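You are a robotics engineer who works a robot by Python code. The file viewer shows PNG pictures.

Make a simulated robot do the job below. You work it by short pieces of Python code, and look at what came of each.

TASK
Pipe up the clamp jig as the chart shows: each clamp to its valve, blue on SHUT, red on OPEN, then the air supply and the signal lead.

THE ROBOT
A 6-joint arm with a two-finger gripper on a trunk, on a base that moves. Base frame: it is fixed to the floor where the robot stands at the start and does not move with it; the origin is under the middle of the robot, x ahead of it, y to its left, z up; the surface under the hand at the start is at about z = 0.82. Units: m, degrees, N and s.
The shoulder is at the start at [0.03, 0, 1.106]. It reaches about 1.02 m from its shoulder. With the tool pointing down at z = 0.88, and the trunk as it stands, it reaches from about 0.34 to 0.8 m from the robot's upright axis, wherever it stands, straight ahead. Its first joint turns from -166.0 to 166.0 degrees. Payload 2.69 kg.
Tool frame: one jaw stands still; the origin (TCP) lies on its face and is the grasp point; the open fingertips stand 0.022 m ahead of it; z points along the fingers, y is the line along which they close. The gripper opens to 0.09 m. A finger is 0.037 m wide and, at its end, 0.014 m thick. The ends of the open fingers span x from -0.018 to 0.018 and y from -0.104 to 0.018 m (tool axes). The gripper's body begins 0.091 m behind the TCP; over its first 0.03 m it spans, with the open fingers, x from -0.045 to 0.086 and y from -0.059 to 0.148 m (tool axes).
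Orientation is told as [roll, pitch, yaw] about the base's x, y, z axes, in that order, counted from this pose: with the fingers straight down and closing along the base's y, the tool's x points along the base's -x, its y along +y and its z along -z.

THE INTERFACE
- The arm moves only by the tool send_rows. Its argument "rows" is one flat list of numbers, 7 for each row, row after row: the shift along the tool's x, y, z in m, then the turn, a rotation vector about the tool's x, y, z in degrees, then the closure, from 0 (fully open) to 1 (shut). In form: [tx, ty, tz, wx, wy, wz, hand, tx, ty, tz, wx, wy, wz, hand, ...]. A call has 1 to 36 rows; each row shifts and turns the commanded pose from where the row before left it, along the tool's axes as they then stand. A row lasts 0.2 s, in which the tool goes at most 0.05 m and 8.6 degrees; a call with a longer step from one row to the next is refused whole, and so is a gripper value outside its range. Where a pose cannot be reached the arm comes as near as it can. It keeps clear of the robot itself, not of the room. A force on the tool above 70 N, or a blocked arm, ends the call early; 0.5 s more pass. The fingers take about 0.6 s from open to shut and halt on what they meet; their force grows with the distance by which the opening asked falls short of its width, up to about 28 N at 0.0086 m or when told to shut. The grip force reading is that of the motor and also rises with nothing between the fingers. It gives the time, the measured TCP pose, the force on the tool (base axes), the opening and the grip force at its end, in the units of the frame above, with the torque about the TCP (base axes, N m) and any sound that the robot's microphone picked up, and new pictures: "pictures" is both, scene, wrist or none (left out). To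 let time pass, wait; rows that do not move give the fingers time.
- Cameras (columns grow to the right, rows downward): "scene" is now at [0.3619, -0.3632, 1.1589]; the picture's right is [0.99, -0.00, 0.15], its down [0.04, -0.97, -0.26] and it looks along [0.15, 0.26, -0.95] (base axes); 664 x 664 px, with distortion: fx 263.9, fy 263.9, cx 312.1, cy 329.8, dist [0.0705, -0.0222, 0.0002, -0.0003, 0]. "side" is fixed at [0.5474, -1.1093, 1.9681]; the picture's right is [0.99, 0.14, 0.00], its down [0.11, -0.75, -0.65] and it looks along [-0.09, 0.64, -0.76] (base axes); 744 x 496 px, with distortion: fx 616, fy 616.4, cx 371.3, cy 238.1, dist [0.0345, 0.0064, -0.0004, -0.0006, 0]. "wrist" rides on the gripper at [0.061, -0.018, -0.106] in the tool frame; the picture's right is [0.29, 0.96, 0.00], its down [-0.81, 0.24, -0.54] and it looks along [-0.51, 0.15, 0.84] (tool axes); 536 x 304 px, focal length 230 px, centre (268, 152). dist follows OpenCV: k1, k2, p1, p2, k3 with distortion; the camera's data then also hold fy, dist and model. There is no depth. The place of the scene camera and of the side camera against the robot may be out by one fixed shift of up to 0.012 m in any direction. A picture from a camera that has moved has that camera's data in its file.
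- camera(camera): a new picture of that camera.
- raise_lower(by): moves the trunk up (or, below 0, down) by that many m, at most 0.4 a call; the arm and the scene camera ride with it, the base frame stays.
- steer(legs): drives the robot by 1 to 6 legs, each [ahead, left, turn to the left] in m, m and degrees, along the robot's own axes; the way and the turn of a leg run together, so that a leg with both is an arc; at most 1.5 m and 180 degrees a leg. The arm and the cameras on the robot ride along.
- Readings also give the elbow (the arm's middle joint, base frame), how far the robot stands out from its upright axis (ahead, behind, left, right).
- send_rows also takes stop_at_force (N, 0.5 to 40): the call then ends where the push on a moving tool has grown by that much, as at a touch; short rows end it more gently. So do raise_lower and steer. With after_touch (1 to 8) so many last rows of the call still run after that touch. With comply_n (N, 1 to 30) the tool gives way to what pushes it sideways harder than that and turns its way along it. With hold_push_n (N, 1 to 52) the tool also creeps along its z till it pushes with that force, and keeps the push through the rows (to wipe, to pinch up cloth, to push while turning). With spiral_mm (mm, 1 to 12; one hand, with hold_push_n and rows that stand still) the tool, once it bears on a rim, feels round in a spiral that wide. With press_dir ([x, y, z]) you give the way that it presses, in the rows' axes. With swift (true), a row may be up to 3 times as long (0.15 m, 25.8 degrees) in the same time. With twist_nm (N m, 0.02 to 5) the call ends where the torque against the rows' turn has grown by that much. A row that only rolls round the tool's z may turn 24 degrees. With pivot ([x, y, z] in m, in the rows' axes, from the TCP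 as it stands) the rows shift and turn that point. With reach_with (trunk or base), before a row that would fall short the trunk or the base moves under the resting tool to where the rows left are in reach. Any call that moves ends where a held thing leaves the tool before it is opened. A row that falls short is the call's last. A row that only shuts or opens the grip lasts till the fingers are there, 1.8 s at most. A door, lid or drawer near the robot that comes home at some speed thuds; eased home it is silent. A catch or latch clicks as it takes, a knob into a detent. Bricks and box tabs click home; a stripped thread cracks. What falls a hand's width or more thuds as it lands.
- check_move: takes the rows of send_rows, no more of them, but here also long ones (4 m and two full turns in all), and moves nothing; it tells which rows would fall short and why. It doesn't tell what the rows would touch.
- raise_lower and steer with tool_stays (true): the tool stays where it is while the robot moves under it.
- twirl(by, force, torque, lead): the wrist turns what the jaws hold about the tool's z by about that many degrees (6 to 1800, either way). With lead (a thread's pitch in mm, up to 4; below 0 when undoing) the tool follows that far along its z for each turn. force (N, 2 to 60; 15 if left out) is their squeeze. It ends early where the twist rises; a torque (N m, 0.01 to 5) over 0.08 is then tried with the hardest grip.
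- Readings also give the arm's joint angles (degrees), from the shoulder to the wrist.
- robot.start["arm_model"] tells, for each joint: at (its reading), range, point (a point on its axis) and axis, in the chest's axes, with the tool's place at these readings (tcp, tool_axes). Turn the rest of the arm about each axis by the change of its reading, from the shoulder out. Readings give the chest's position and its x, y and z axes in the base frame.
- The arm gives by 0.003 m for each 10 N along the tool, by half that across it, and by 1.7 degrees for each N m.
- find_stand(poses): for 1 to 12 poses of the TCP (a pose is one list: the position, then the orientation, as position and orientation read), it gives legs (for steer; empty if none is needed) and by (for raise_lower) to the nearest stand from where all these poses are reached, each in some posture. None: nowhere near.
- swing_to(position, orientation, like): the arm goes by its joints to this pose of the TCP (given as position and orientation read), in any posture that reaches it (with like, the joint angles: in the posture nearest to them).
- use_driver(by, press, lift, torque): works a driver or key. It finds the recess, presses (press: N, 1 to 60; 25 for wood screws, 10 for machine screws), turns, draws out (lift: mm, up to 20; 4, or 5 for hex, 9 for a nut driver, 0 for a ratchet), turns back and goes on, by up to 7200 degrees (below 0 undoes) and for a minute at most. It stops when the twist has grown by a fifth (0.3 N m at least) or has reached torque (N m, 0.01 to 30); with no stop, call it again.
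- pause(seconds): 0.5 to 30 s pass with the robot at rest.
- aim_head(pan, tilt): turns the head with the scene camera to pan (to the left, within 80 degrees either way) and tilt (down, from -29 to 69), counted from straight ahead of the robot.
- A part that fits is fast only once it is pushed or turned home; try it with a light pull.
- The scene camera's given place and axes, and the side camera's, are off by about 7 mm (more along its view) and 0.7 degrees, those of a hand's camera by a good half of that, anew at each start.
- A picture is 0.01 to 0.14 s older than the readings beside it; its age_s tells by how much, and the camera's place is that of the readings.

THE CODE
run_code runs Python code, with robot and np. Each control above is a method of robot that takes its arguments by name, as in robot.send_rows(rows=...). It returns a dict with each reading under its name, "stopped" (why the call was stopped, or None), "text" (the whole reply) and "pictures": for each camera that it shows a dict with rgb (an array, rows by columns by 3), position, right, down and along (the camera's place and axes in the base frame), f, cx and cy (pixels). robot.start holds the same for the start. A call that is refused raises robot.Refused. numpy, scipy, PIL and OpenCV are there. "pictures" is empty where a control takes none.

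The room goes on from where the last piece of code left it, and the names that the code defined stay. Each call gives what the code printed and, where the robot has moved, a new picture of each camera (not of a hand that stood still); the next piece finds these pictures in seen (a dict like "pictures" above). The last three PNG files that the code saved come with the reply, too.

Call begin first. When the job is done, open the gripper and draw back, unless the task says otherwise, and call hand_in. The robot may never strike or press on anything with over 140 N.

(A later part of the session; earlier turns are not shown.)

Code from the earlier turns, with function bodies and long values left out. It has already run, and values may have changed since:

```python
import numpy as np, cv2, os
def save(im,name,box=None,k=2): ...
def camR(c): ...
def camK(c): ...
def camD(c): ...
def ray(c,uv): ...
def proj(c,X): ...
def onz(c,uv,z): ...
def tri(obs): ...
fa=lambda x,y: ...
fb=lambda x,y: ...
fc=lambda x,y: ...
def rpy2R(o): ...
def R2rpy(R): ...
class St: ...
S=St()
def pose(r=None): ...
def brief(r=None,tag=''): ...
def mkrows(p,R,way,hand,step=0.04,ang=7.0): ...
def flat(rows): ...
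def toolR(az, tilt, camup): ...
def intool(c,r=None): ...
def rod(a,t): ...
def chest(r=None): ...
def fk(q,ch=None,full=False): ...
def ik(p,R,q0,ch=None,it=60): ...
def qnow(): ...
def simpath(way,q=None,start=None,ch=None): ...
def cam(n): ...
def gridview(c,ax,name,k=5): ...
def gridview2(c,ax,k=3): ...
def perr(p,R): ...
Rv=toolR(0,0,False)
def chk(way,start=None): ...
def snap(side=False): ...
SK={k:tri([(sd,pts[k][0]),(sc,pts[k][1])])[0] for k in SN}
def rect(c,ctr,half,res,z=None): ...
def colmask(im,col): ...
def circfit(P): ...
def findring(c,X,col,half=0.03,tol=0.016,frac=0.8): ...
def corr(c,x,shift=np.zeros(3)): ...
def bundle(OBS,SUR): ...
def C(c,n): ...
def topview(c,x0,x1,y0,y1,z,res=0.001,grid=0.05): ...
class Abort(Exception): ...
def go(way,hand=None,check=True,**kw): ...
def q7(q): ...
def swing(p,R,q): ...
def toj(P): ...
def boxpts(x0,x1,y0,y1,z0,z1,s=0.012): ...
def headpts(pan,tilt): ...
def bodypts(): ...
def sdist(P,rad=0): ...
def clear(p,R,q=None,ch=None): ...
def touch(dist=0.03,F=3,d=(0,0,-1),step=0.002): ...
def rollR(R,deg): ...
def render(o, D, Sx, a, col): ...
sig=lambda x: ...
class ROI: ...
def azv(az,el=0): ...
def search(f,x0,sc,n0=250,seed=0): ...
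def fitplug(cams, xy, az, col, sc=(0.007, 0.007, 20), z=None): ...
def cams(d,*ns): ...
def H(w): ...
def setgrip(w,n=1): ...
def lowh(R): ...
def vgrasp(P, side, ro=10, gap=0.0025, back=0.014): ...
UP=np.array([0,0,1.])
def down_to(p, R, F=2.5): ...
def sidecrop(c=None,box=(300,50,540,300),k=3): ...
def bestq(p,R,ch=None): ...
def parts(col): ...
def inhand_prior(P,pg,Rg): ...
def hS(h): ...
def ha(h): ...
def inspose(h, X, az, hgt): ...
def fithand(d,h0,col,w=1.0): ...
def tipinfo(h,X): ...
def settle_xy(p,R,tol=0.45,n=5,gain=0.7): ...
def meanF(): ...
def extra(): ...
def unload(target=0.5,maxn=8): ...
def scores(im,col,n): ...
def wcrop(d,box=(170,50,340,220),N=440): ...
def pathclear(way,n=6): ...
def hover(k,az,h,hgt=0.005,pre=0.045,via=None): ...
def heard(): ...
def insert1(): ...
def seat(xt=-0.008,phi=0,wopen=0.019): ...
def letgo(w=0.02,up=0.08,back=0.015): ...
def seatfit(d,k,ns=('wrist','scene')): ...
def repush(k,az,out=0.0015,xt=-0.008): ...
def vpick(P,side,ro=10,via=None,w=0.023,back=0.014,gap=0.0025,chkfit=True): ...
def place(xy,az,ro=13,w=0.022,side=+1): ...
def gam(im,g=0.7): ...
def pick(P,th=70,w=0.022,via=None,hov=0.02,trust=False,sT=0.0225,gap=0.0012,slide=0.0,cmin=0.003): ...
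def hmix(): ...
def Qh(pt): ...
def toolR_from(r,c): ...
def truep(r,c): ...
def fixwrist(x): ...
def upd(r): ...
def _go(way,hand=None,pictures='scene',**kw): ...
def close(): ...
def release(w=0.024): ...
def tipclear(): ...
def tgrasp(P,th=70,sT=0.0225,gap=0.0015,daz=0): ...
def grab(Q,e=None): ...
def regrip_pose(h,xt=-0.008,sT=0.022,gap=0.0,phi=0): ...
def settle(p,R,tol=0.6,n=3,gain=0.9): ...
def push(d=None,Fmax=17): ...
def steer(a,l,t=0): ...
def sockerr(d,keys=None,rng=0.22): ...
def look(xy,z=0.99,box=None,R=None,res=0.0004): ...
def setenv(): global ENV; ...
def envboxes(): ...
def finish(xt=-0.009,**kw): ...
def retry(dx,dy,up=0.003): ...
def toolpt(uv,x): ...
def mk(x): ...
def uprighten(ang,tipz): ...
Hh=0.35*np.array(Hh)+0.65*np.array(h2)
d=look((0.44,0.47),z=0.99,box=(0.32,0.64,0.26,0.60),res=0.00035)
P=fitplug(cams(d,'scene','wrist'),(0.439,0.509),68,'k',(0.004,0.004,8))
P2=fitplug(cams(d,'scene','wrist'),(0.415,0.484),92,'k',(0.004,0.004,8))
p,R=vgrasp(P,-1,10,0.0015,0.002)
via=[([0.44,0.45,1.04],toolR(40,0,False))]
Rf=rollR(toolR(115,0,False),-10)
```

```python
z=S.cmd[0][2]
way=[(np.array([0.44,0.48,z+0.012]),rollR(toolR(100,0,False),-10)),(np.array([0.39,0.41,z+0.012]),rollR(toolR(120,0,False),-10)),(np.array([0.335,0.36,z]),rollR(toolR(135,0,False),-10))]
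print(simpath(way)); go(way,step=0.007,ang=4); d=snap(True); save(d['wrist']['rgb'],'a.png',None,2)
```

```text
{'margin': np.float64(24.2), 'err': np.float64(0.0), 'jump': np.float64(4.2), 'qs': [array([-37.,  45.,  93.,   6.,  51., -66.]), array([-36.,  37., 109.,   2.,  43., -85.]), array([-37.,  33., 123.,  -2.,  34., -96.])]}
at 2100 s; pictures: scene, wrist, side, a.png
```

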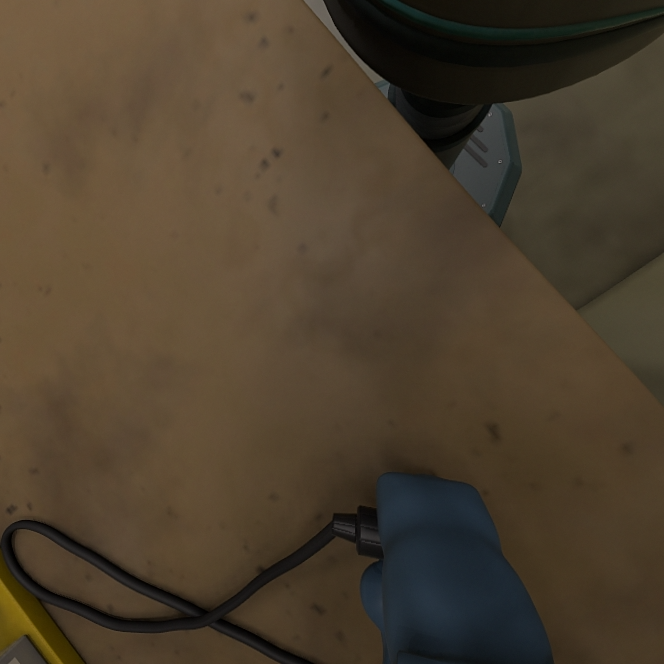

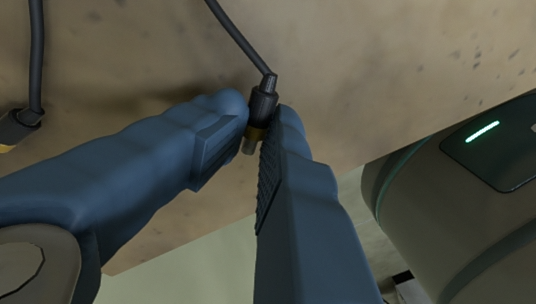

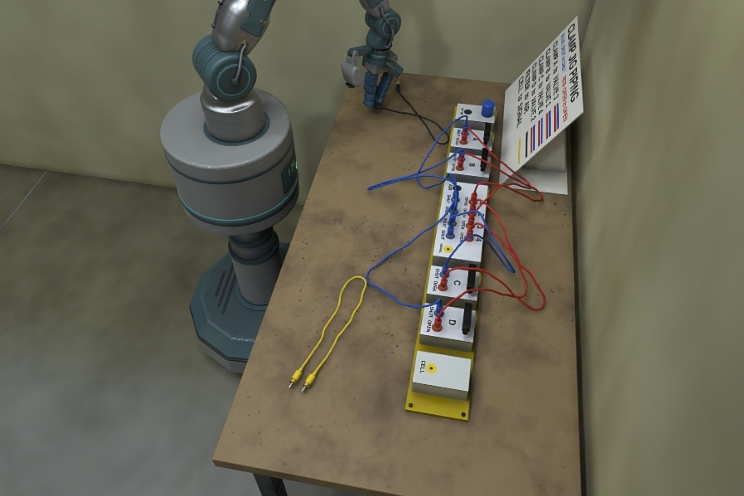

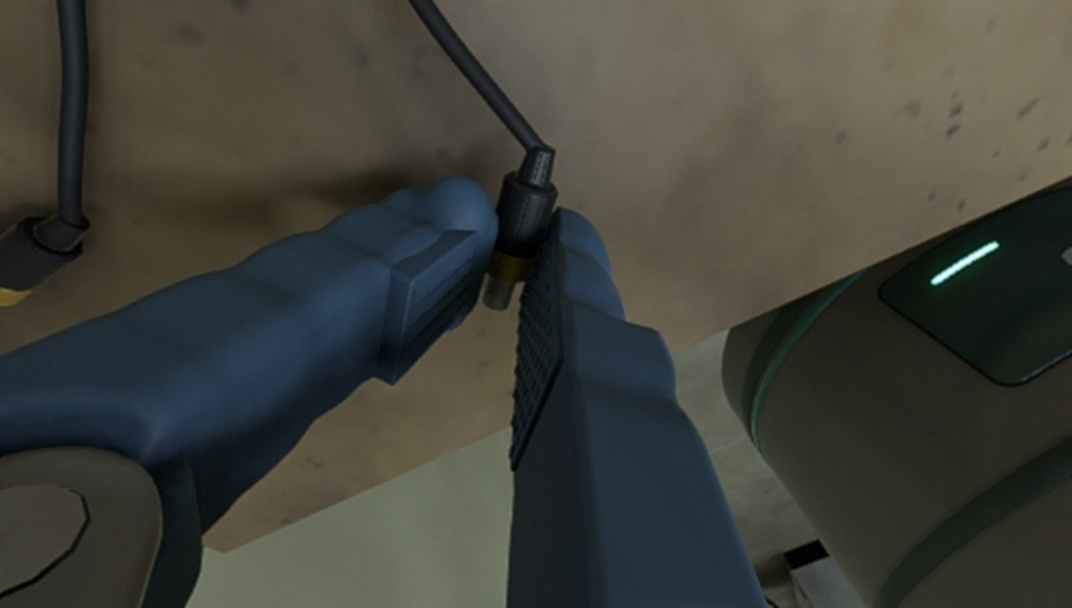

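```python
way=[(np.array([0.32,0.38,z]),rollR(toolR(160,0,False),-10))]; print(simpath(way)); go(way,step=0.007,ang=4)
place((0.32,0.38),160,10,w=0.022,side=-1)
d=look((0.37,0.42),z=1.0,box=(0.26,0.62,0.18,0.58),res=0.0004)
```

```text
{'margin': np.float64(23.7), 'err': np.float64(0.0), 'jump': np.float64(2.5), 'qs': [array([ -42.,   33.,  123.,   -8.,   33., -110.])]}
down: dz 0.0 xy err [-0.3  0.6] F [1.7, 0.0, 1.6] True
at 2115 s; pictures: scene, wrist, side, c.png
```

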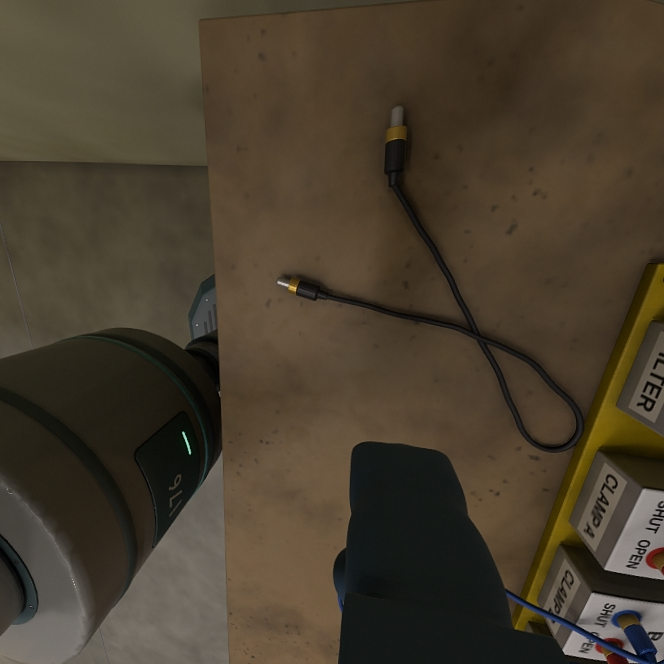

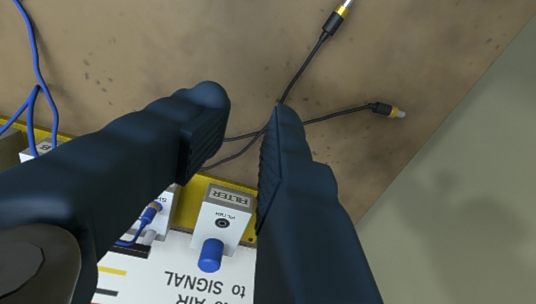

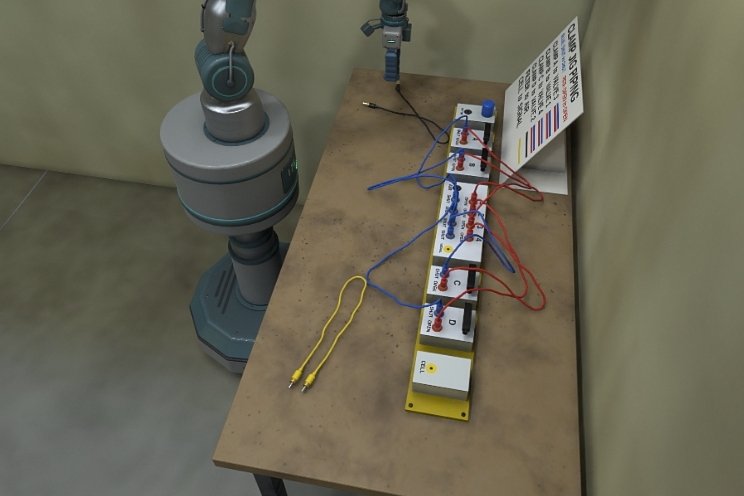

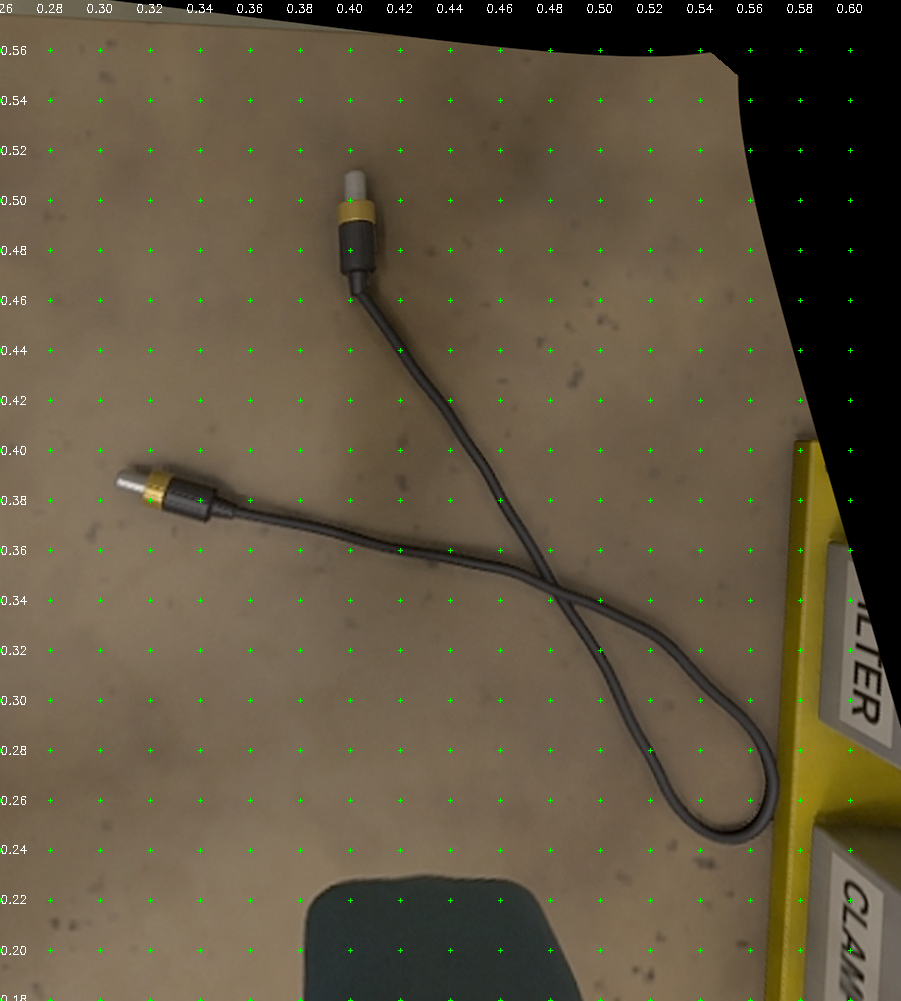

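```python
d=look((0.33,0.38),z=0.99)
P=fitplug(cams(d,'scene','wrist'),(0.331,0.382),163,'k',(0.004,0.004,8)); print(P['S'],P['az'],P['q']); save(P['img'],'a.png',None,1)
for th in (60,63):
    p,R=tgrasp(P,th); q=bestq(p,R); print(th,p,q.round(0),clear(p,R,q),p-0.238*R[:,2])
p,R=tgrasp(P,62); via=[([0.34,0.375,0.99],toolR(P['az'],25,True))]
print(simpath(via+[(p+0.08*UP,R),(p,R)]))
for az in (-20,-35,-50):
    pi,Ri=inspose(Hh,SK['FIL'],az,0.005)
    back=[(p+0.08*UP,R),([0.42,0.35,1.0],toolR(P['az'],25,True)),([0.48,0.34,1.02],toolR(-20,0,False)),([0.54,0.345,0.99],toolR(az,28,False)),(pi+0.04*UP,Ri),(pi,Ri)]
    print(az,simpath(back,q=bestq(p,R),start=(p,R)),clear(pi-0.012*UP,Ri))
```

```text
[0.3199 0.3846 0.8279] 164.03120037505124 [0.46, 0.44]
60 [0.3411 0.3873 0.8438] [-21.  59.  94.  32.  82.  16.] (0.0275, 'table') [0.5393 0.3306 0.9628]
63 [0.3423 0.3869 0.8431] [-21.  61.  93.  33.  85.  16.] (0.0216, 'table') [0.5462 0.3286 0.9512]
{'margin': np.float64(20.1), 'err': np.float64(0.0), 'jump': np.float64(3.2), 'qs': [array([-27.,  25., 114.,  20.,  62.,  32.]), array([-21.,  51.,  97.,  32.,  89.,  19.]), array([-21.,  60.,  93.,  33.,  84.,  16.])]}
-20 {'margin': np.float64(26.1), 'err': np.float64(0.0), 'jump': np.float64(9.1), 'qs': [array([-21.,  51.,  97.,  32.,  89.,  19.]), array([-21.,  30., 101.,  16.,  69.,  29.]), array([-24.,  24., 104.,   0.,  52.,  45.]), array([-31.,  27., 111., -44.,  32.,  87.]), array([-27.,  36., 103., -48.,  27.,  89.]), array([-27.,  39., 104., -56.,  24.,  97.])]} (0.0818, 'knob')
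-35 {'margin': np.float64(26.1), 'err': np.float64(0.0), 'jump': np.float64(7.6), 'qs': [array([-21.,  51.,  97.,  32.,  89.,  19.]), array([-21.,  30., 101.,  16.,  69.,  29.]), array([-24.,  24., 104.,   0.,  52.,  45.]), array([-33.,  29., 106., -41.,  41.,  99.]), array([-29.,  39.,  97., -45.,  38., 100.]), array([-29.,  42.,  98., -49.,  35., 105.])]} (0.0718, 'knob')
-50 {'margin': np.float64(26.1), 'err': np.float64(0.0), 'jump': np.float64(6.2), 'qs': [array([-21.,  51.,  97.,  32.,  89.,  19.]), array([-21.,  30., 101.,  16.,  69.,  29.]), array([-24.,  24., 104.,   0.,  52.,  45.]), array([-33.,  33., 100., -37.,  50., 109.]), array([-30.,  42.,  90., -40.,  48., 109.]), array([-30.,  46.,  90., -43.,  45., 112.])]} (0.0622, 'knob')
at 2117 s; pictures: scene, wrist, side, c.png, a.png
```

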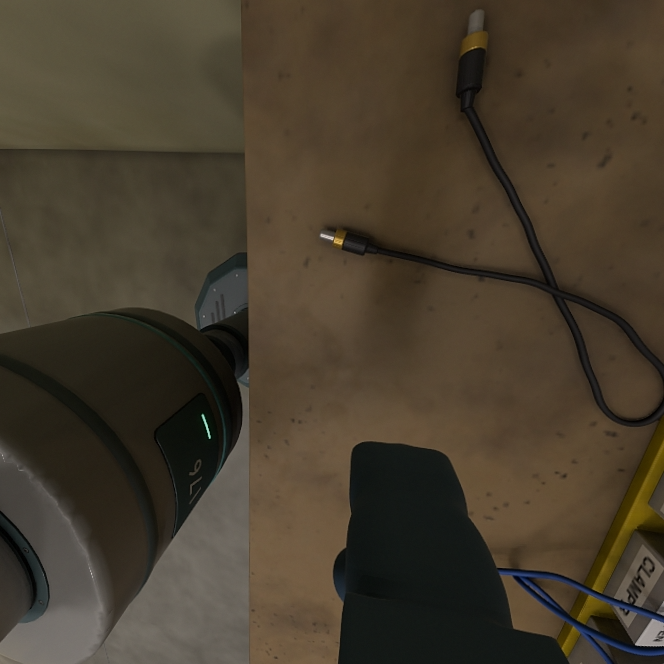

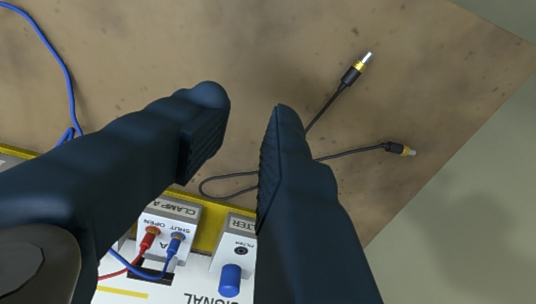

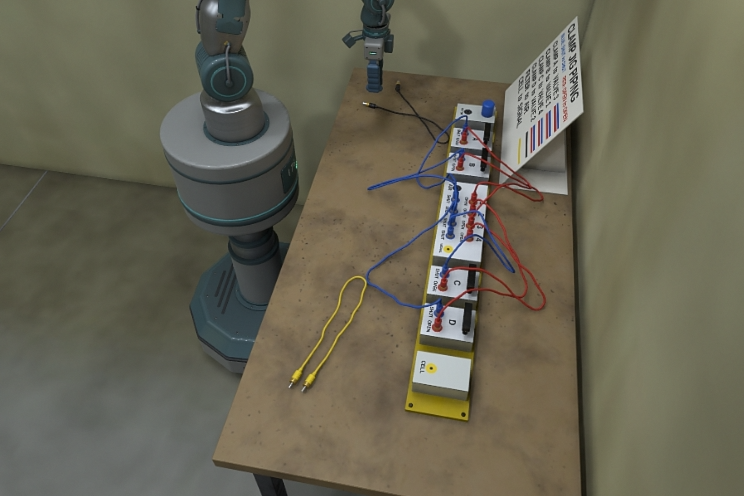

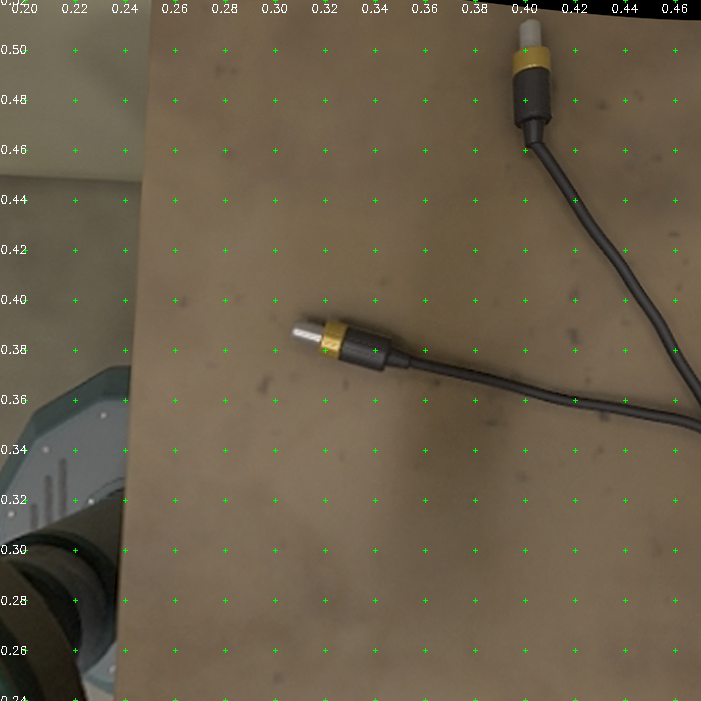

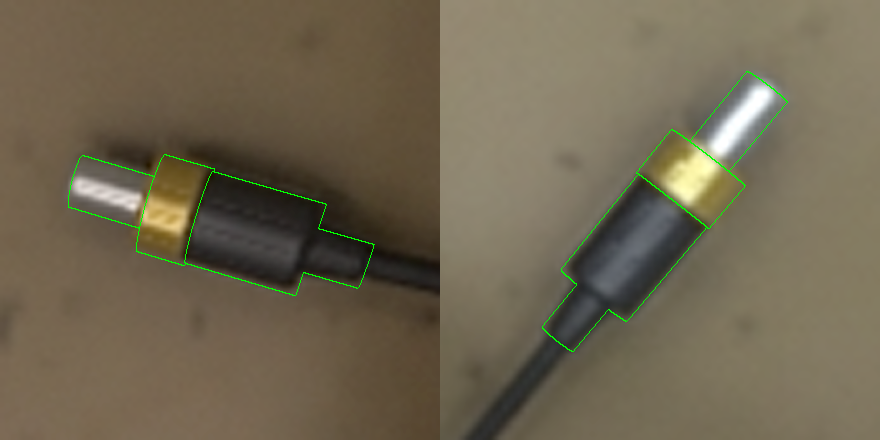

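```python
import inspect
print(P); print(via)
brief()
r=robot.camera(camera='scene'); r2=robot.camera(camera='side'); r3=robot.camera(camera='wrist')
from PIL import Image
Image.fromarray(r['pictures']['scene']['rgb']).save('a.png')
Image.fromarray(r2['pictures']['side']['rgb']).resize((1488,992)).save('b.png')
Image.fromarray(r3['pictures']['wrist']['rgb']).resize((1072,608)).save('c.png')
```

```text
{'S': array([0.3199, 0.3846, 0.8279]), 'a': array([-0.9614,  0.2751,  0.    ]), 'az': np.float64(164.03120037505124), 'mid': array([0.3334, 0.3808]), 'col': 'k', 'q': [0.46, 0.44], 'img': array([[[116, 100,  78],
        [116, 100,  78],
        [116, 100,  78],
        ...,
        [142, 132, 109],
        [142, 132, 109],
        [142, 132, 109]],

       [[116, 100,  78],
        [116, 100,  78],
        [116, 100,  78],
        ...,
        [142, 132, 109],
        [142, 132, 109],
        [142, 132, 109]],

       [[116, 100,  78],
        [116, 100,  78],
        [116, 100,  78],
        ...,
        [142, 132, 109],
        [142, 132, 109],
        [142, 132, 109]],

       ...,

       [[125, 106,  85],
        [125, 106,  85],
        [125, 106,  85],
        ...,
        [126, 116,  93],
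        [126, 116,  93],
        [126, 116,  93]],

       [[124, 106,  85],
        [124, 106,  85],
        [124, 106,  85],
        ...,
        [126, 116,  93],
        [126, 116,  93],
        [126, 116,  93]],

       [[124, 106,  85],
        [124, 106,  85],
        [124, 106,  85],
        ...,
        [126, 116,  93],
        [126, 116,  93],
        [126, 116,  93]]], shape=(440, 880, 3), dtype=uint8)}
[([0.34, 0.375, 0.99], array([[-0.8713,  0.2751, -0.4063],
       [ 0.2493,  0.9614,  0.1163],
       [ 0.4226,  0.    , -0.9063]]))]
 t 2116.6 p [0.3596, 0.28917, 0.98806] o [-0.114, 0.02, 0.267] F [0.0, 0.4, -0.1] w 0.0221 g 0.0 q [-25.7, 12.1, 0.0, 129.1, -0.2, 38.8, 26.2] 
   >> mean force: [-0.18, -0.12, 0.18] | joints allow a turn about the tool's z of: [140.0, -200.0]
at 2117 s; pictures: a.png, b.png, c.png
```

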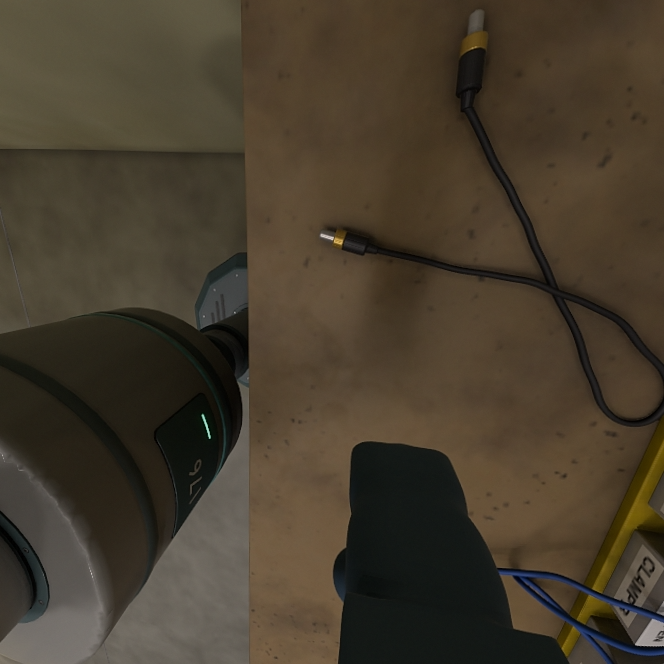

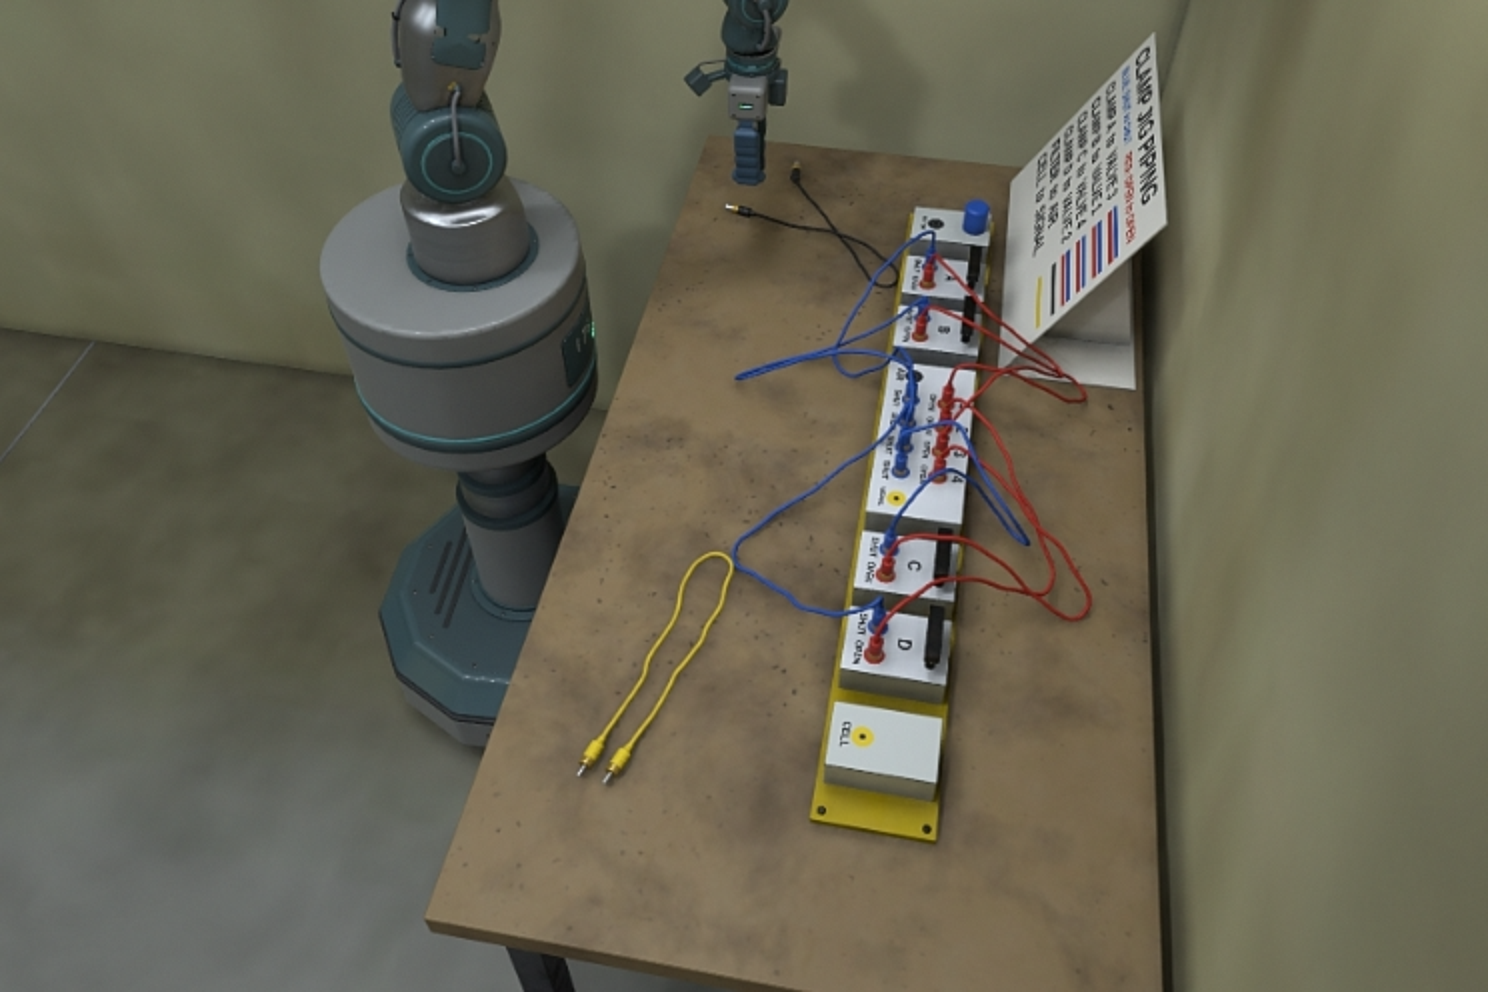

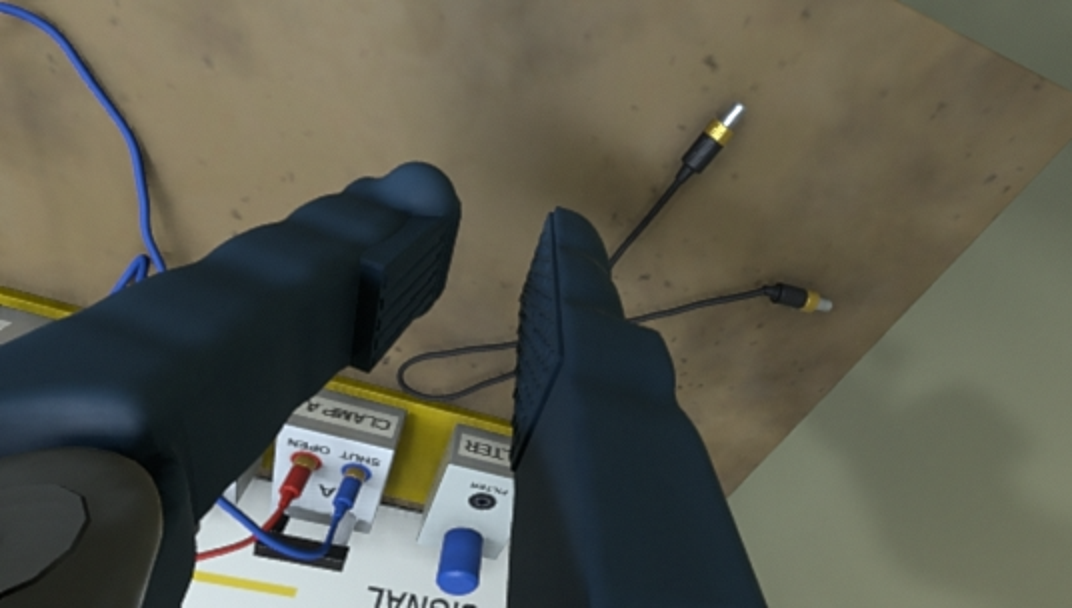

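```python
Hh=pick(P,th=62,w=0.022,via=via)
print({k:v for k,v in Hh.items() if k!='img'} if isinstance(Hh,dict) else Hh)
brief()
```

```text
pick [0.3418 0.3868 0.8434] clear (0.0236, 'table')
refit [0.6 0.1 0. ] 2.4 [0.56]
down: dz 0.3 xy err [-1.1 -0.6] F [0.4, 0.0, 2.2] True
width 0.0131 28.3 prior [-0.0038 -0.0069  0.0262 61.9232  0.    ] fit [-0.0037 -0.0067  0.0261 62.7965 -2.2915] 0.61
[-0.0038 -0.0067  0.0262 62.3598 -2.2915]
 t 2129.4 p [0.34316, 0.38725, 0.86362] o [-0.232, 61.935, -14.984] F [0.4, -0.1, -1.2] w 0.0131 g 28.3 q [-21.4, 57.8, 0.0, 93.9, 32.0, 85.3, 16.6] 
   >> mean force: [0.12, 0.06, -0.15] | joints allow a turn about the tool's z of: [150.0, -180.0]
at 2129 s; pictures: scene, wrist, side, a.png
```

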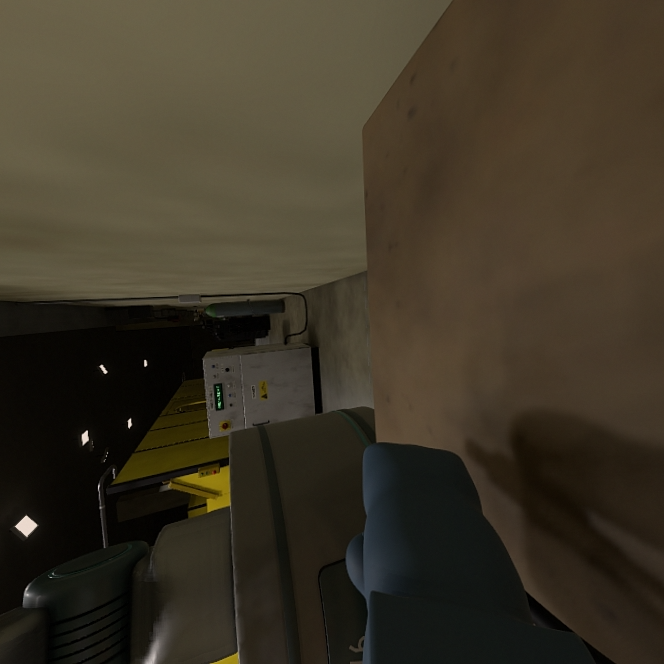

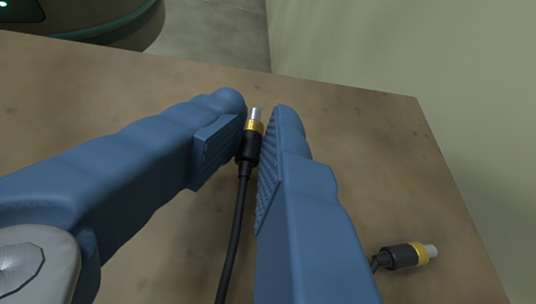

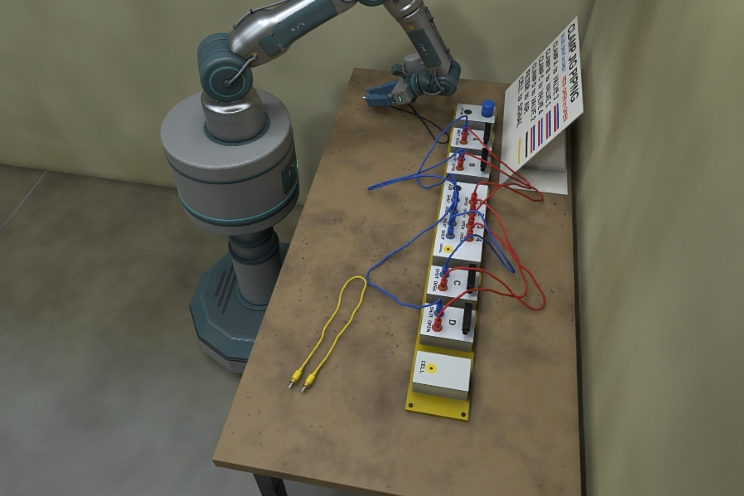

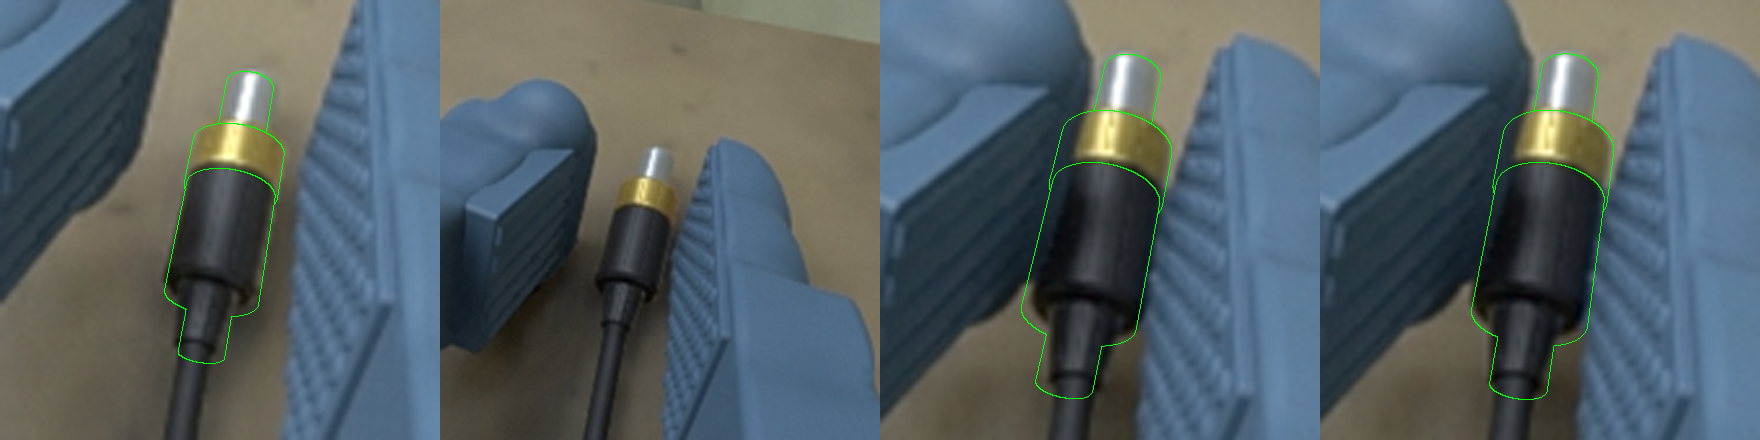

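```python
way=[(S.cmd[0]+0.07*UP,S.cmd[1]),([0.42,0.35,1.0],toolR(P['az'],25,True)),([0.48,0.34,1.02],toolR(-20,0,False)),([0.54,0.345,0.99],toolR(-25,28,False))]
print(simpath(way))
go(way)
brief()
d=snap(True)
h2,q,im=fithand(d,Hh,'k')
print(Hh,h2,q)
save(im,'a.png')
```

```text
{'margin': np.float64(25.0), 'err': np.float64(0.0), 'jump': np.float64(7.8), 'qs': [array([-21.,  50.,  96.,  32.,  90.,  19.]), array([-21.,  30., 101.,  16.,  69.,  29.]), array([-24.,  24., 105.,   0.,  51.,  45.]), array([-32.,  27., 109., -43.,  35.,  92.])]}
 t 2133.3 p [0.54178, 0.34573, 0.99084] o [0.16, -28.014, -24.95] F [-0.2, -0.1, 0.4] w 0.0131 g 27.9 q [-32.0, 27.5, 0.0, 109.1, -43.2, 35.2, 91.7] 
   >> joints allow a turn about the tool's z of: [80.0, -260.0]
[-0.0038 -0.0067  0.0262 62.3598 -2.2915] [-0.0035 -0.0067  0.0265 62.7433 -1.642 ] 0.61
at 2134 s; pictures: scene, wrist, side, a.png
```

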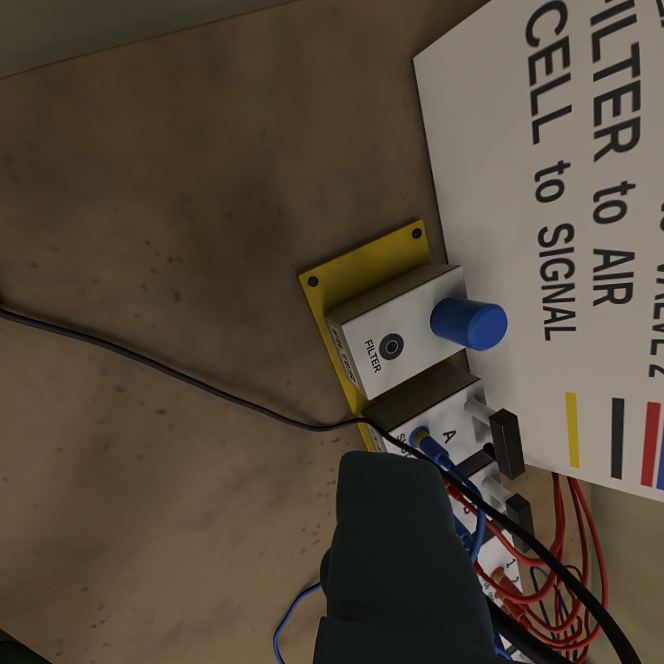

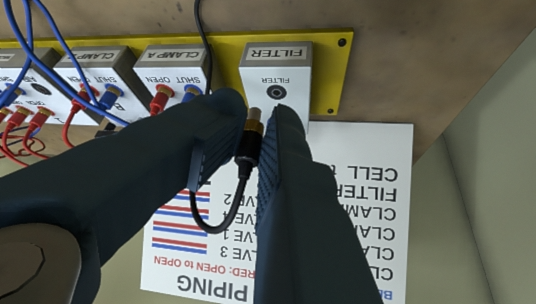

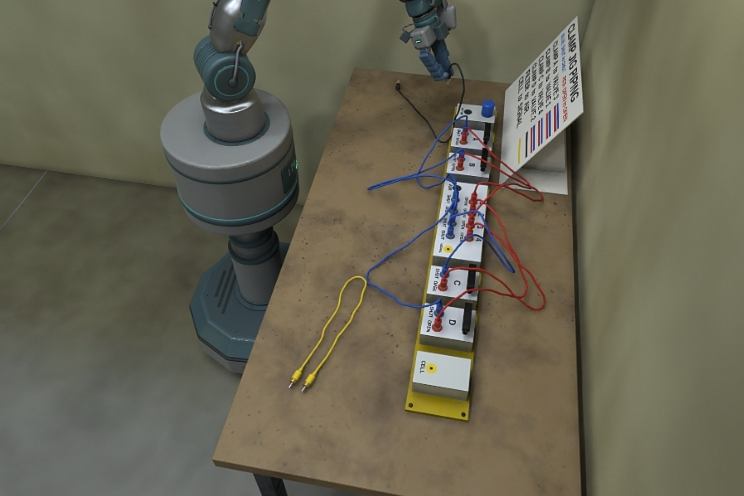

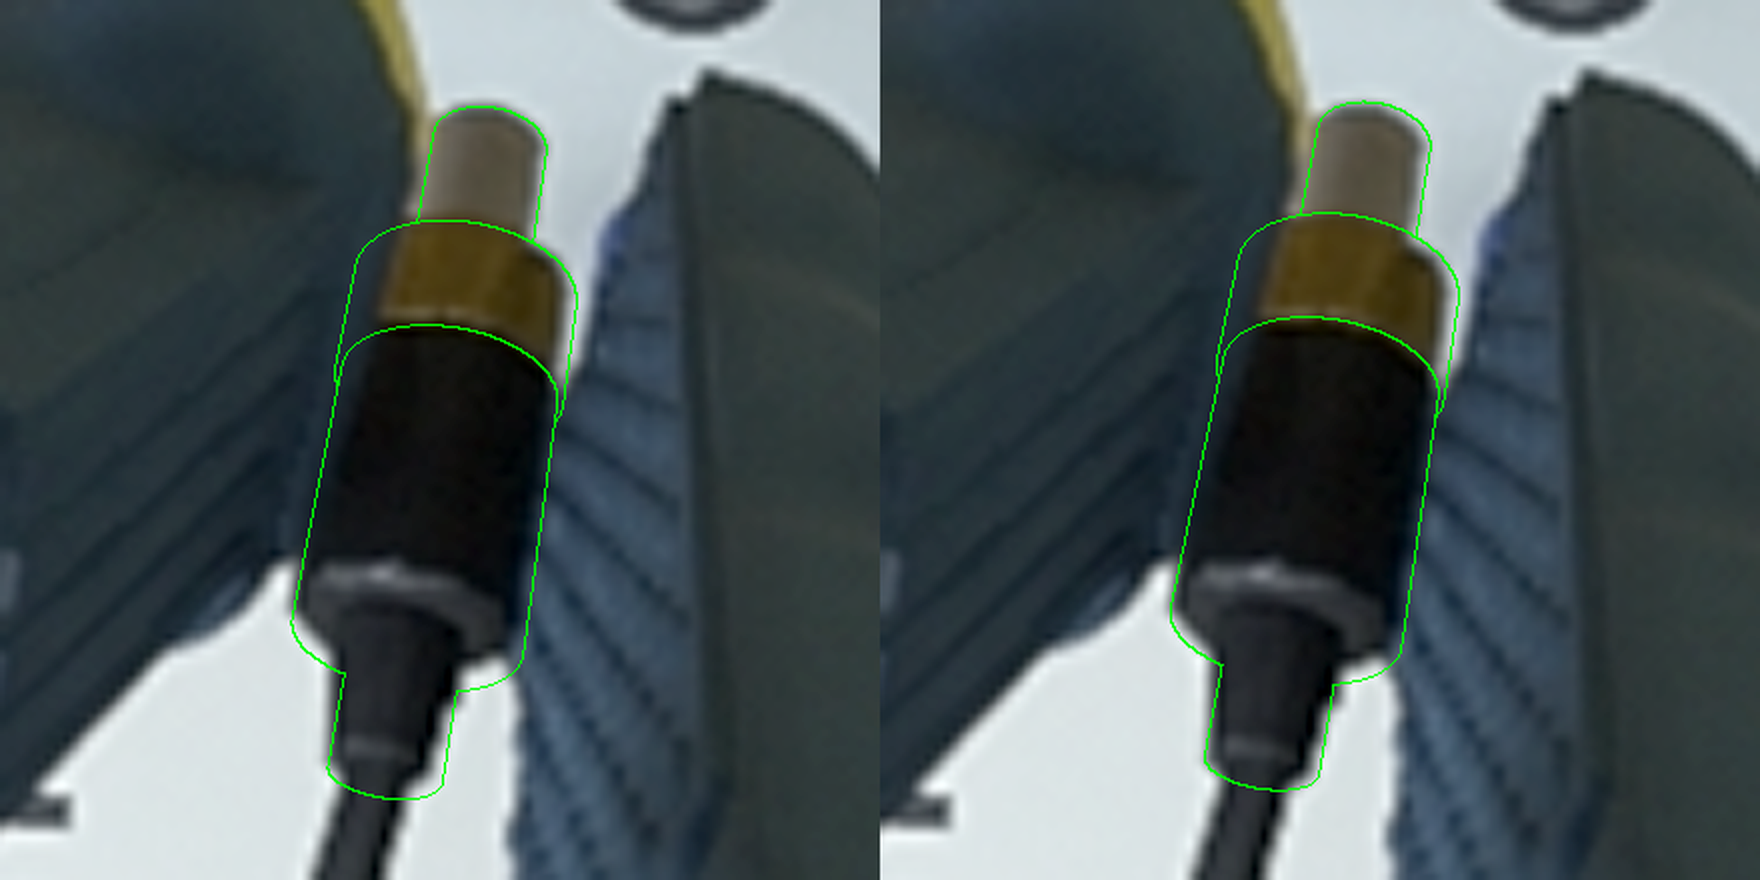

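```python
Hh=(np.array(Hh)+np.array(h2))/2
hover('FIL',-25,Hh,pre=0.04)
brief()
```

```text
clear (0.0239, 'knob') (0.0753, 'knob')
{'wrist': [('FIL', array([0.3, 0.6]))], 'scene': [('FIL', array([-0. ,  0.4]))]}
tip [-0.2  0.2  5.7] [ 0.09  0.04 -0.08] [-27.3, 40.0, 0.0, 101.1, -47.7, 28.3, 94.1]
 t 2139.0 p [0.60703, 0.33882, 0.91209] o [2.158, -27.544, -25.986] F [-0.2, 0.6, -0.9] w 0.0131 g 27.9 q [-27.3, 40.0, 0.0, 101.1, -47.7, 28.3, 94.1] 
   >> mean force: [0.09, 0.04, -0.08] | joints allow a turn about the tool's z of: [80.0, -260.0]
at 2139 s; pictures: scene, wrist, side, a.png
```

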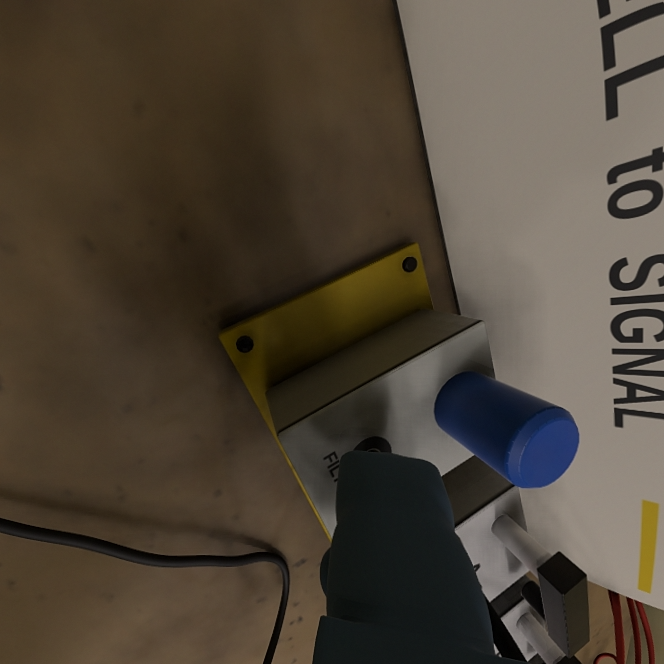

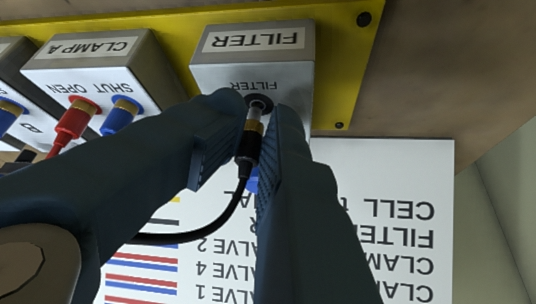

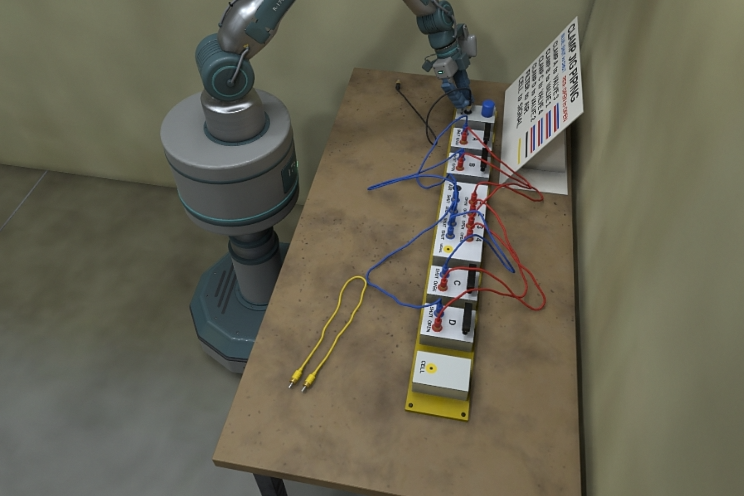

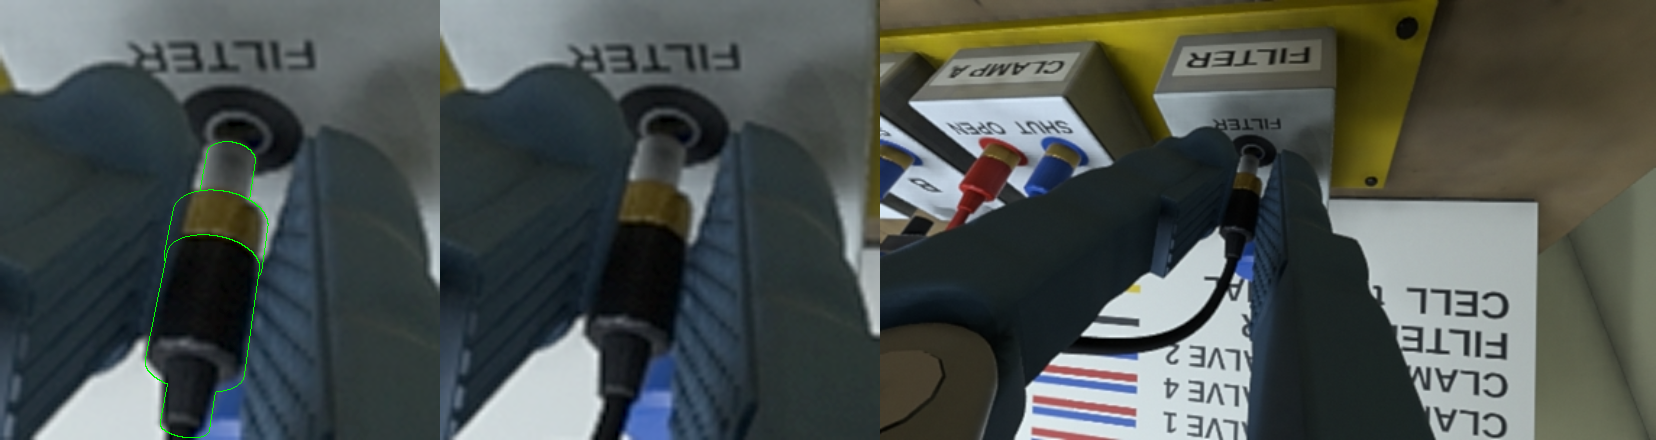

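```python
retry(0.3,0.6,up=-0.002)
ok=finish()
print(ok); brief()
```

```text
retry at [0.1 0.5 3.7] [ 0.05 -0.17 -0.51]
in [-0.3  1.1 -7. ] [-0.7   1.46  9.13] tipclear 1.4 2.7/-0.7 1.2/-0.3 -0.3/0.4 -1.2/1.1 -1.9/2.3 -3.0/3.9 -4.9/3.8 -5.6/4.7 -6.4/7.5 -7.0/9.1
regrip [ 0.3  1.  -6.5] [-0.45  1.68  0.46] 0.013 27.9
['heard: snap'] [  0.5   0.7 -11.3]
push [  0.5   0.6 -11.4] [-4.01 -1.34 19.88] tipclear 6.0 -6.6/4.8 -6.6/7.4 -7.1/10.4 -9.7/10.5 -11.3/10.5 -11.3/13.4 -11.4/19.9
eased [-0.19  1.19  4.39] [  0.5   0.6 -11.4] []
['Bo', 'o1', 's1', 'Bs', 'o2', 'Do', 'Ao', 'o3', 'o4', 'Co', 'Ds', 's2', 's3', 'As', 's4', 'Cs', 'FIL'] [1.0, -0.3, -0.6] []
True
 t 2170.9 p [0.59888, 0.34457, 0.97798] o [-0.131, -0.508, -25.002] F [1.0, -0.3, -0.6] w 0.0199 g 0.0 q [-20.7, 40.3, 0.0, 82.8, -0.5, 56.5, 46.6] 
   >> joints allow a turn about the tool's z of: [120.0, -210.0]
at 2171 s; pictures: scene, wrist, side, a.png
```

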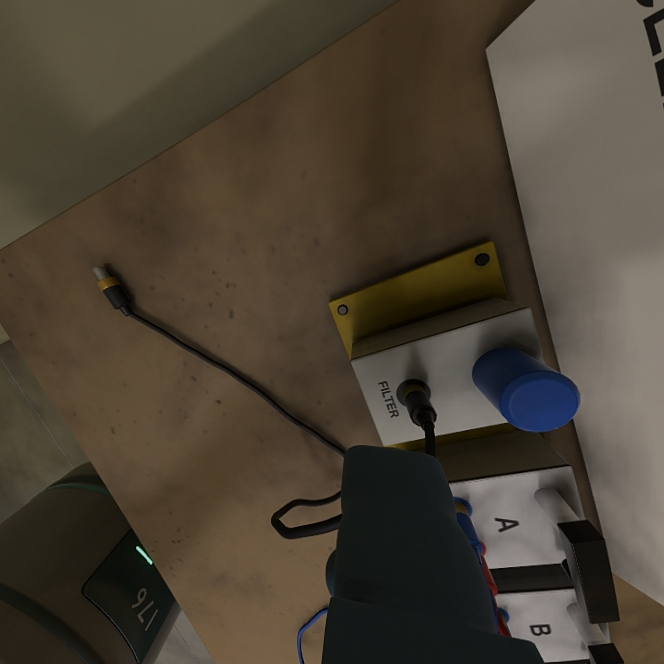

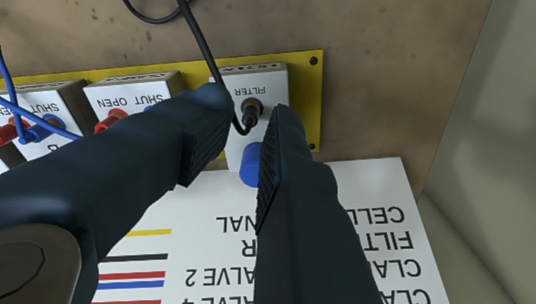

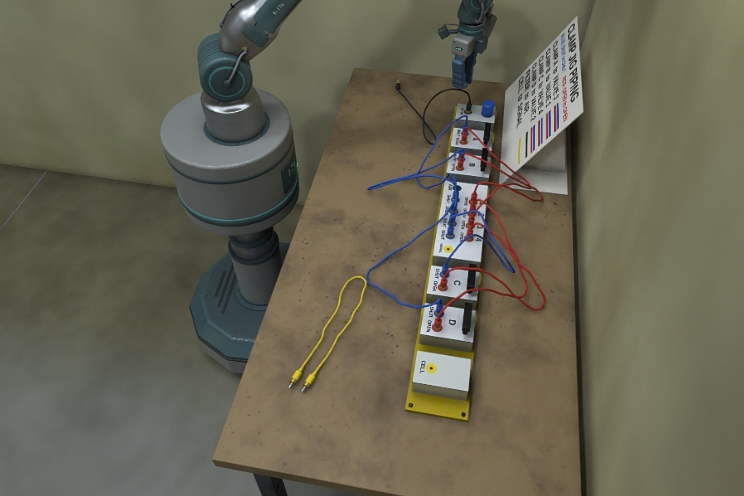

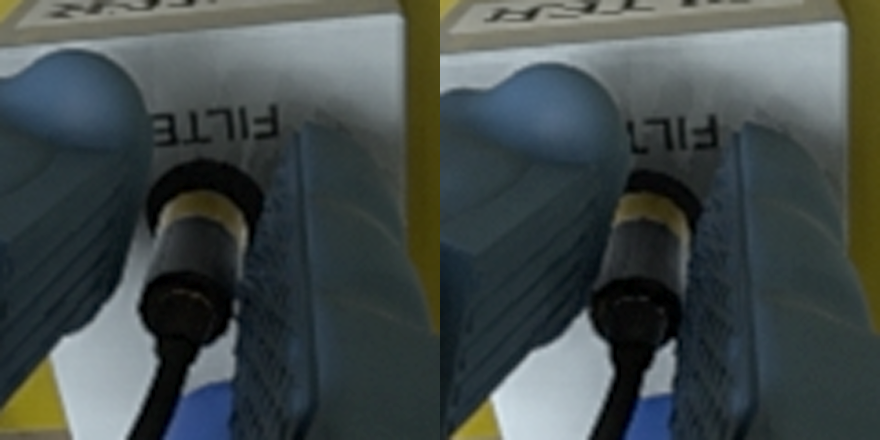

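```python
go([(S.cmd[0]+0.07*UP,S.cmd[1])])
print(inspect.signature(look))
d=look((0.42,0.39),1.03,(0.25,0.70,0.10,0.58),0.0006)
brief()
```

```text
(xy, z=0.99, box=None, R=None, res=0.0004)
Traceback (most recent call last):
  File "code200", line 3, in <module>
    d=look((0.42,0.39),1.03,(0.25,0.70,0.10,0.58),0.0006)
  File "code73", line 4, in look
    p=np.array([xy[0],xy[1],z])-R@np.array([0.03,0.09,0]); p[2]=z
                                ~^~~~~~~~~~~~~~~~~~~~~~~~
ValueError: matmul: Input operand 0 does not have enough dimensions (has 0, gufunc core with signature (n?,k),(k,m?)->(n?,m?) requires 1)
at 2172 s; pictures: scene, wrist, side
```

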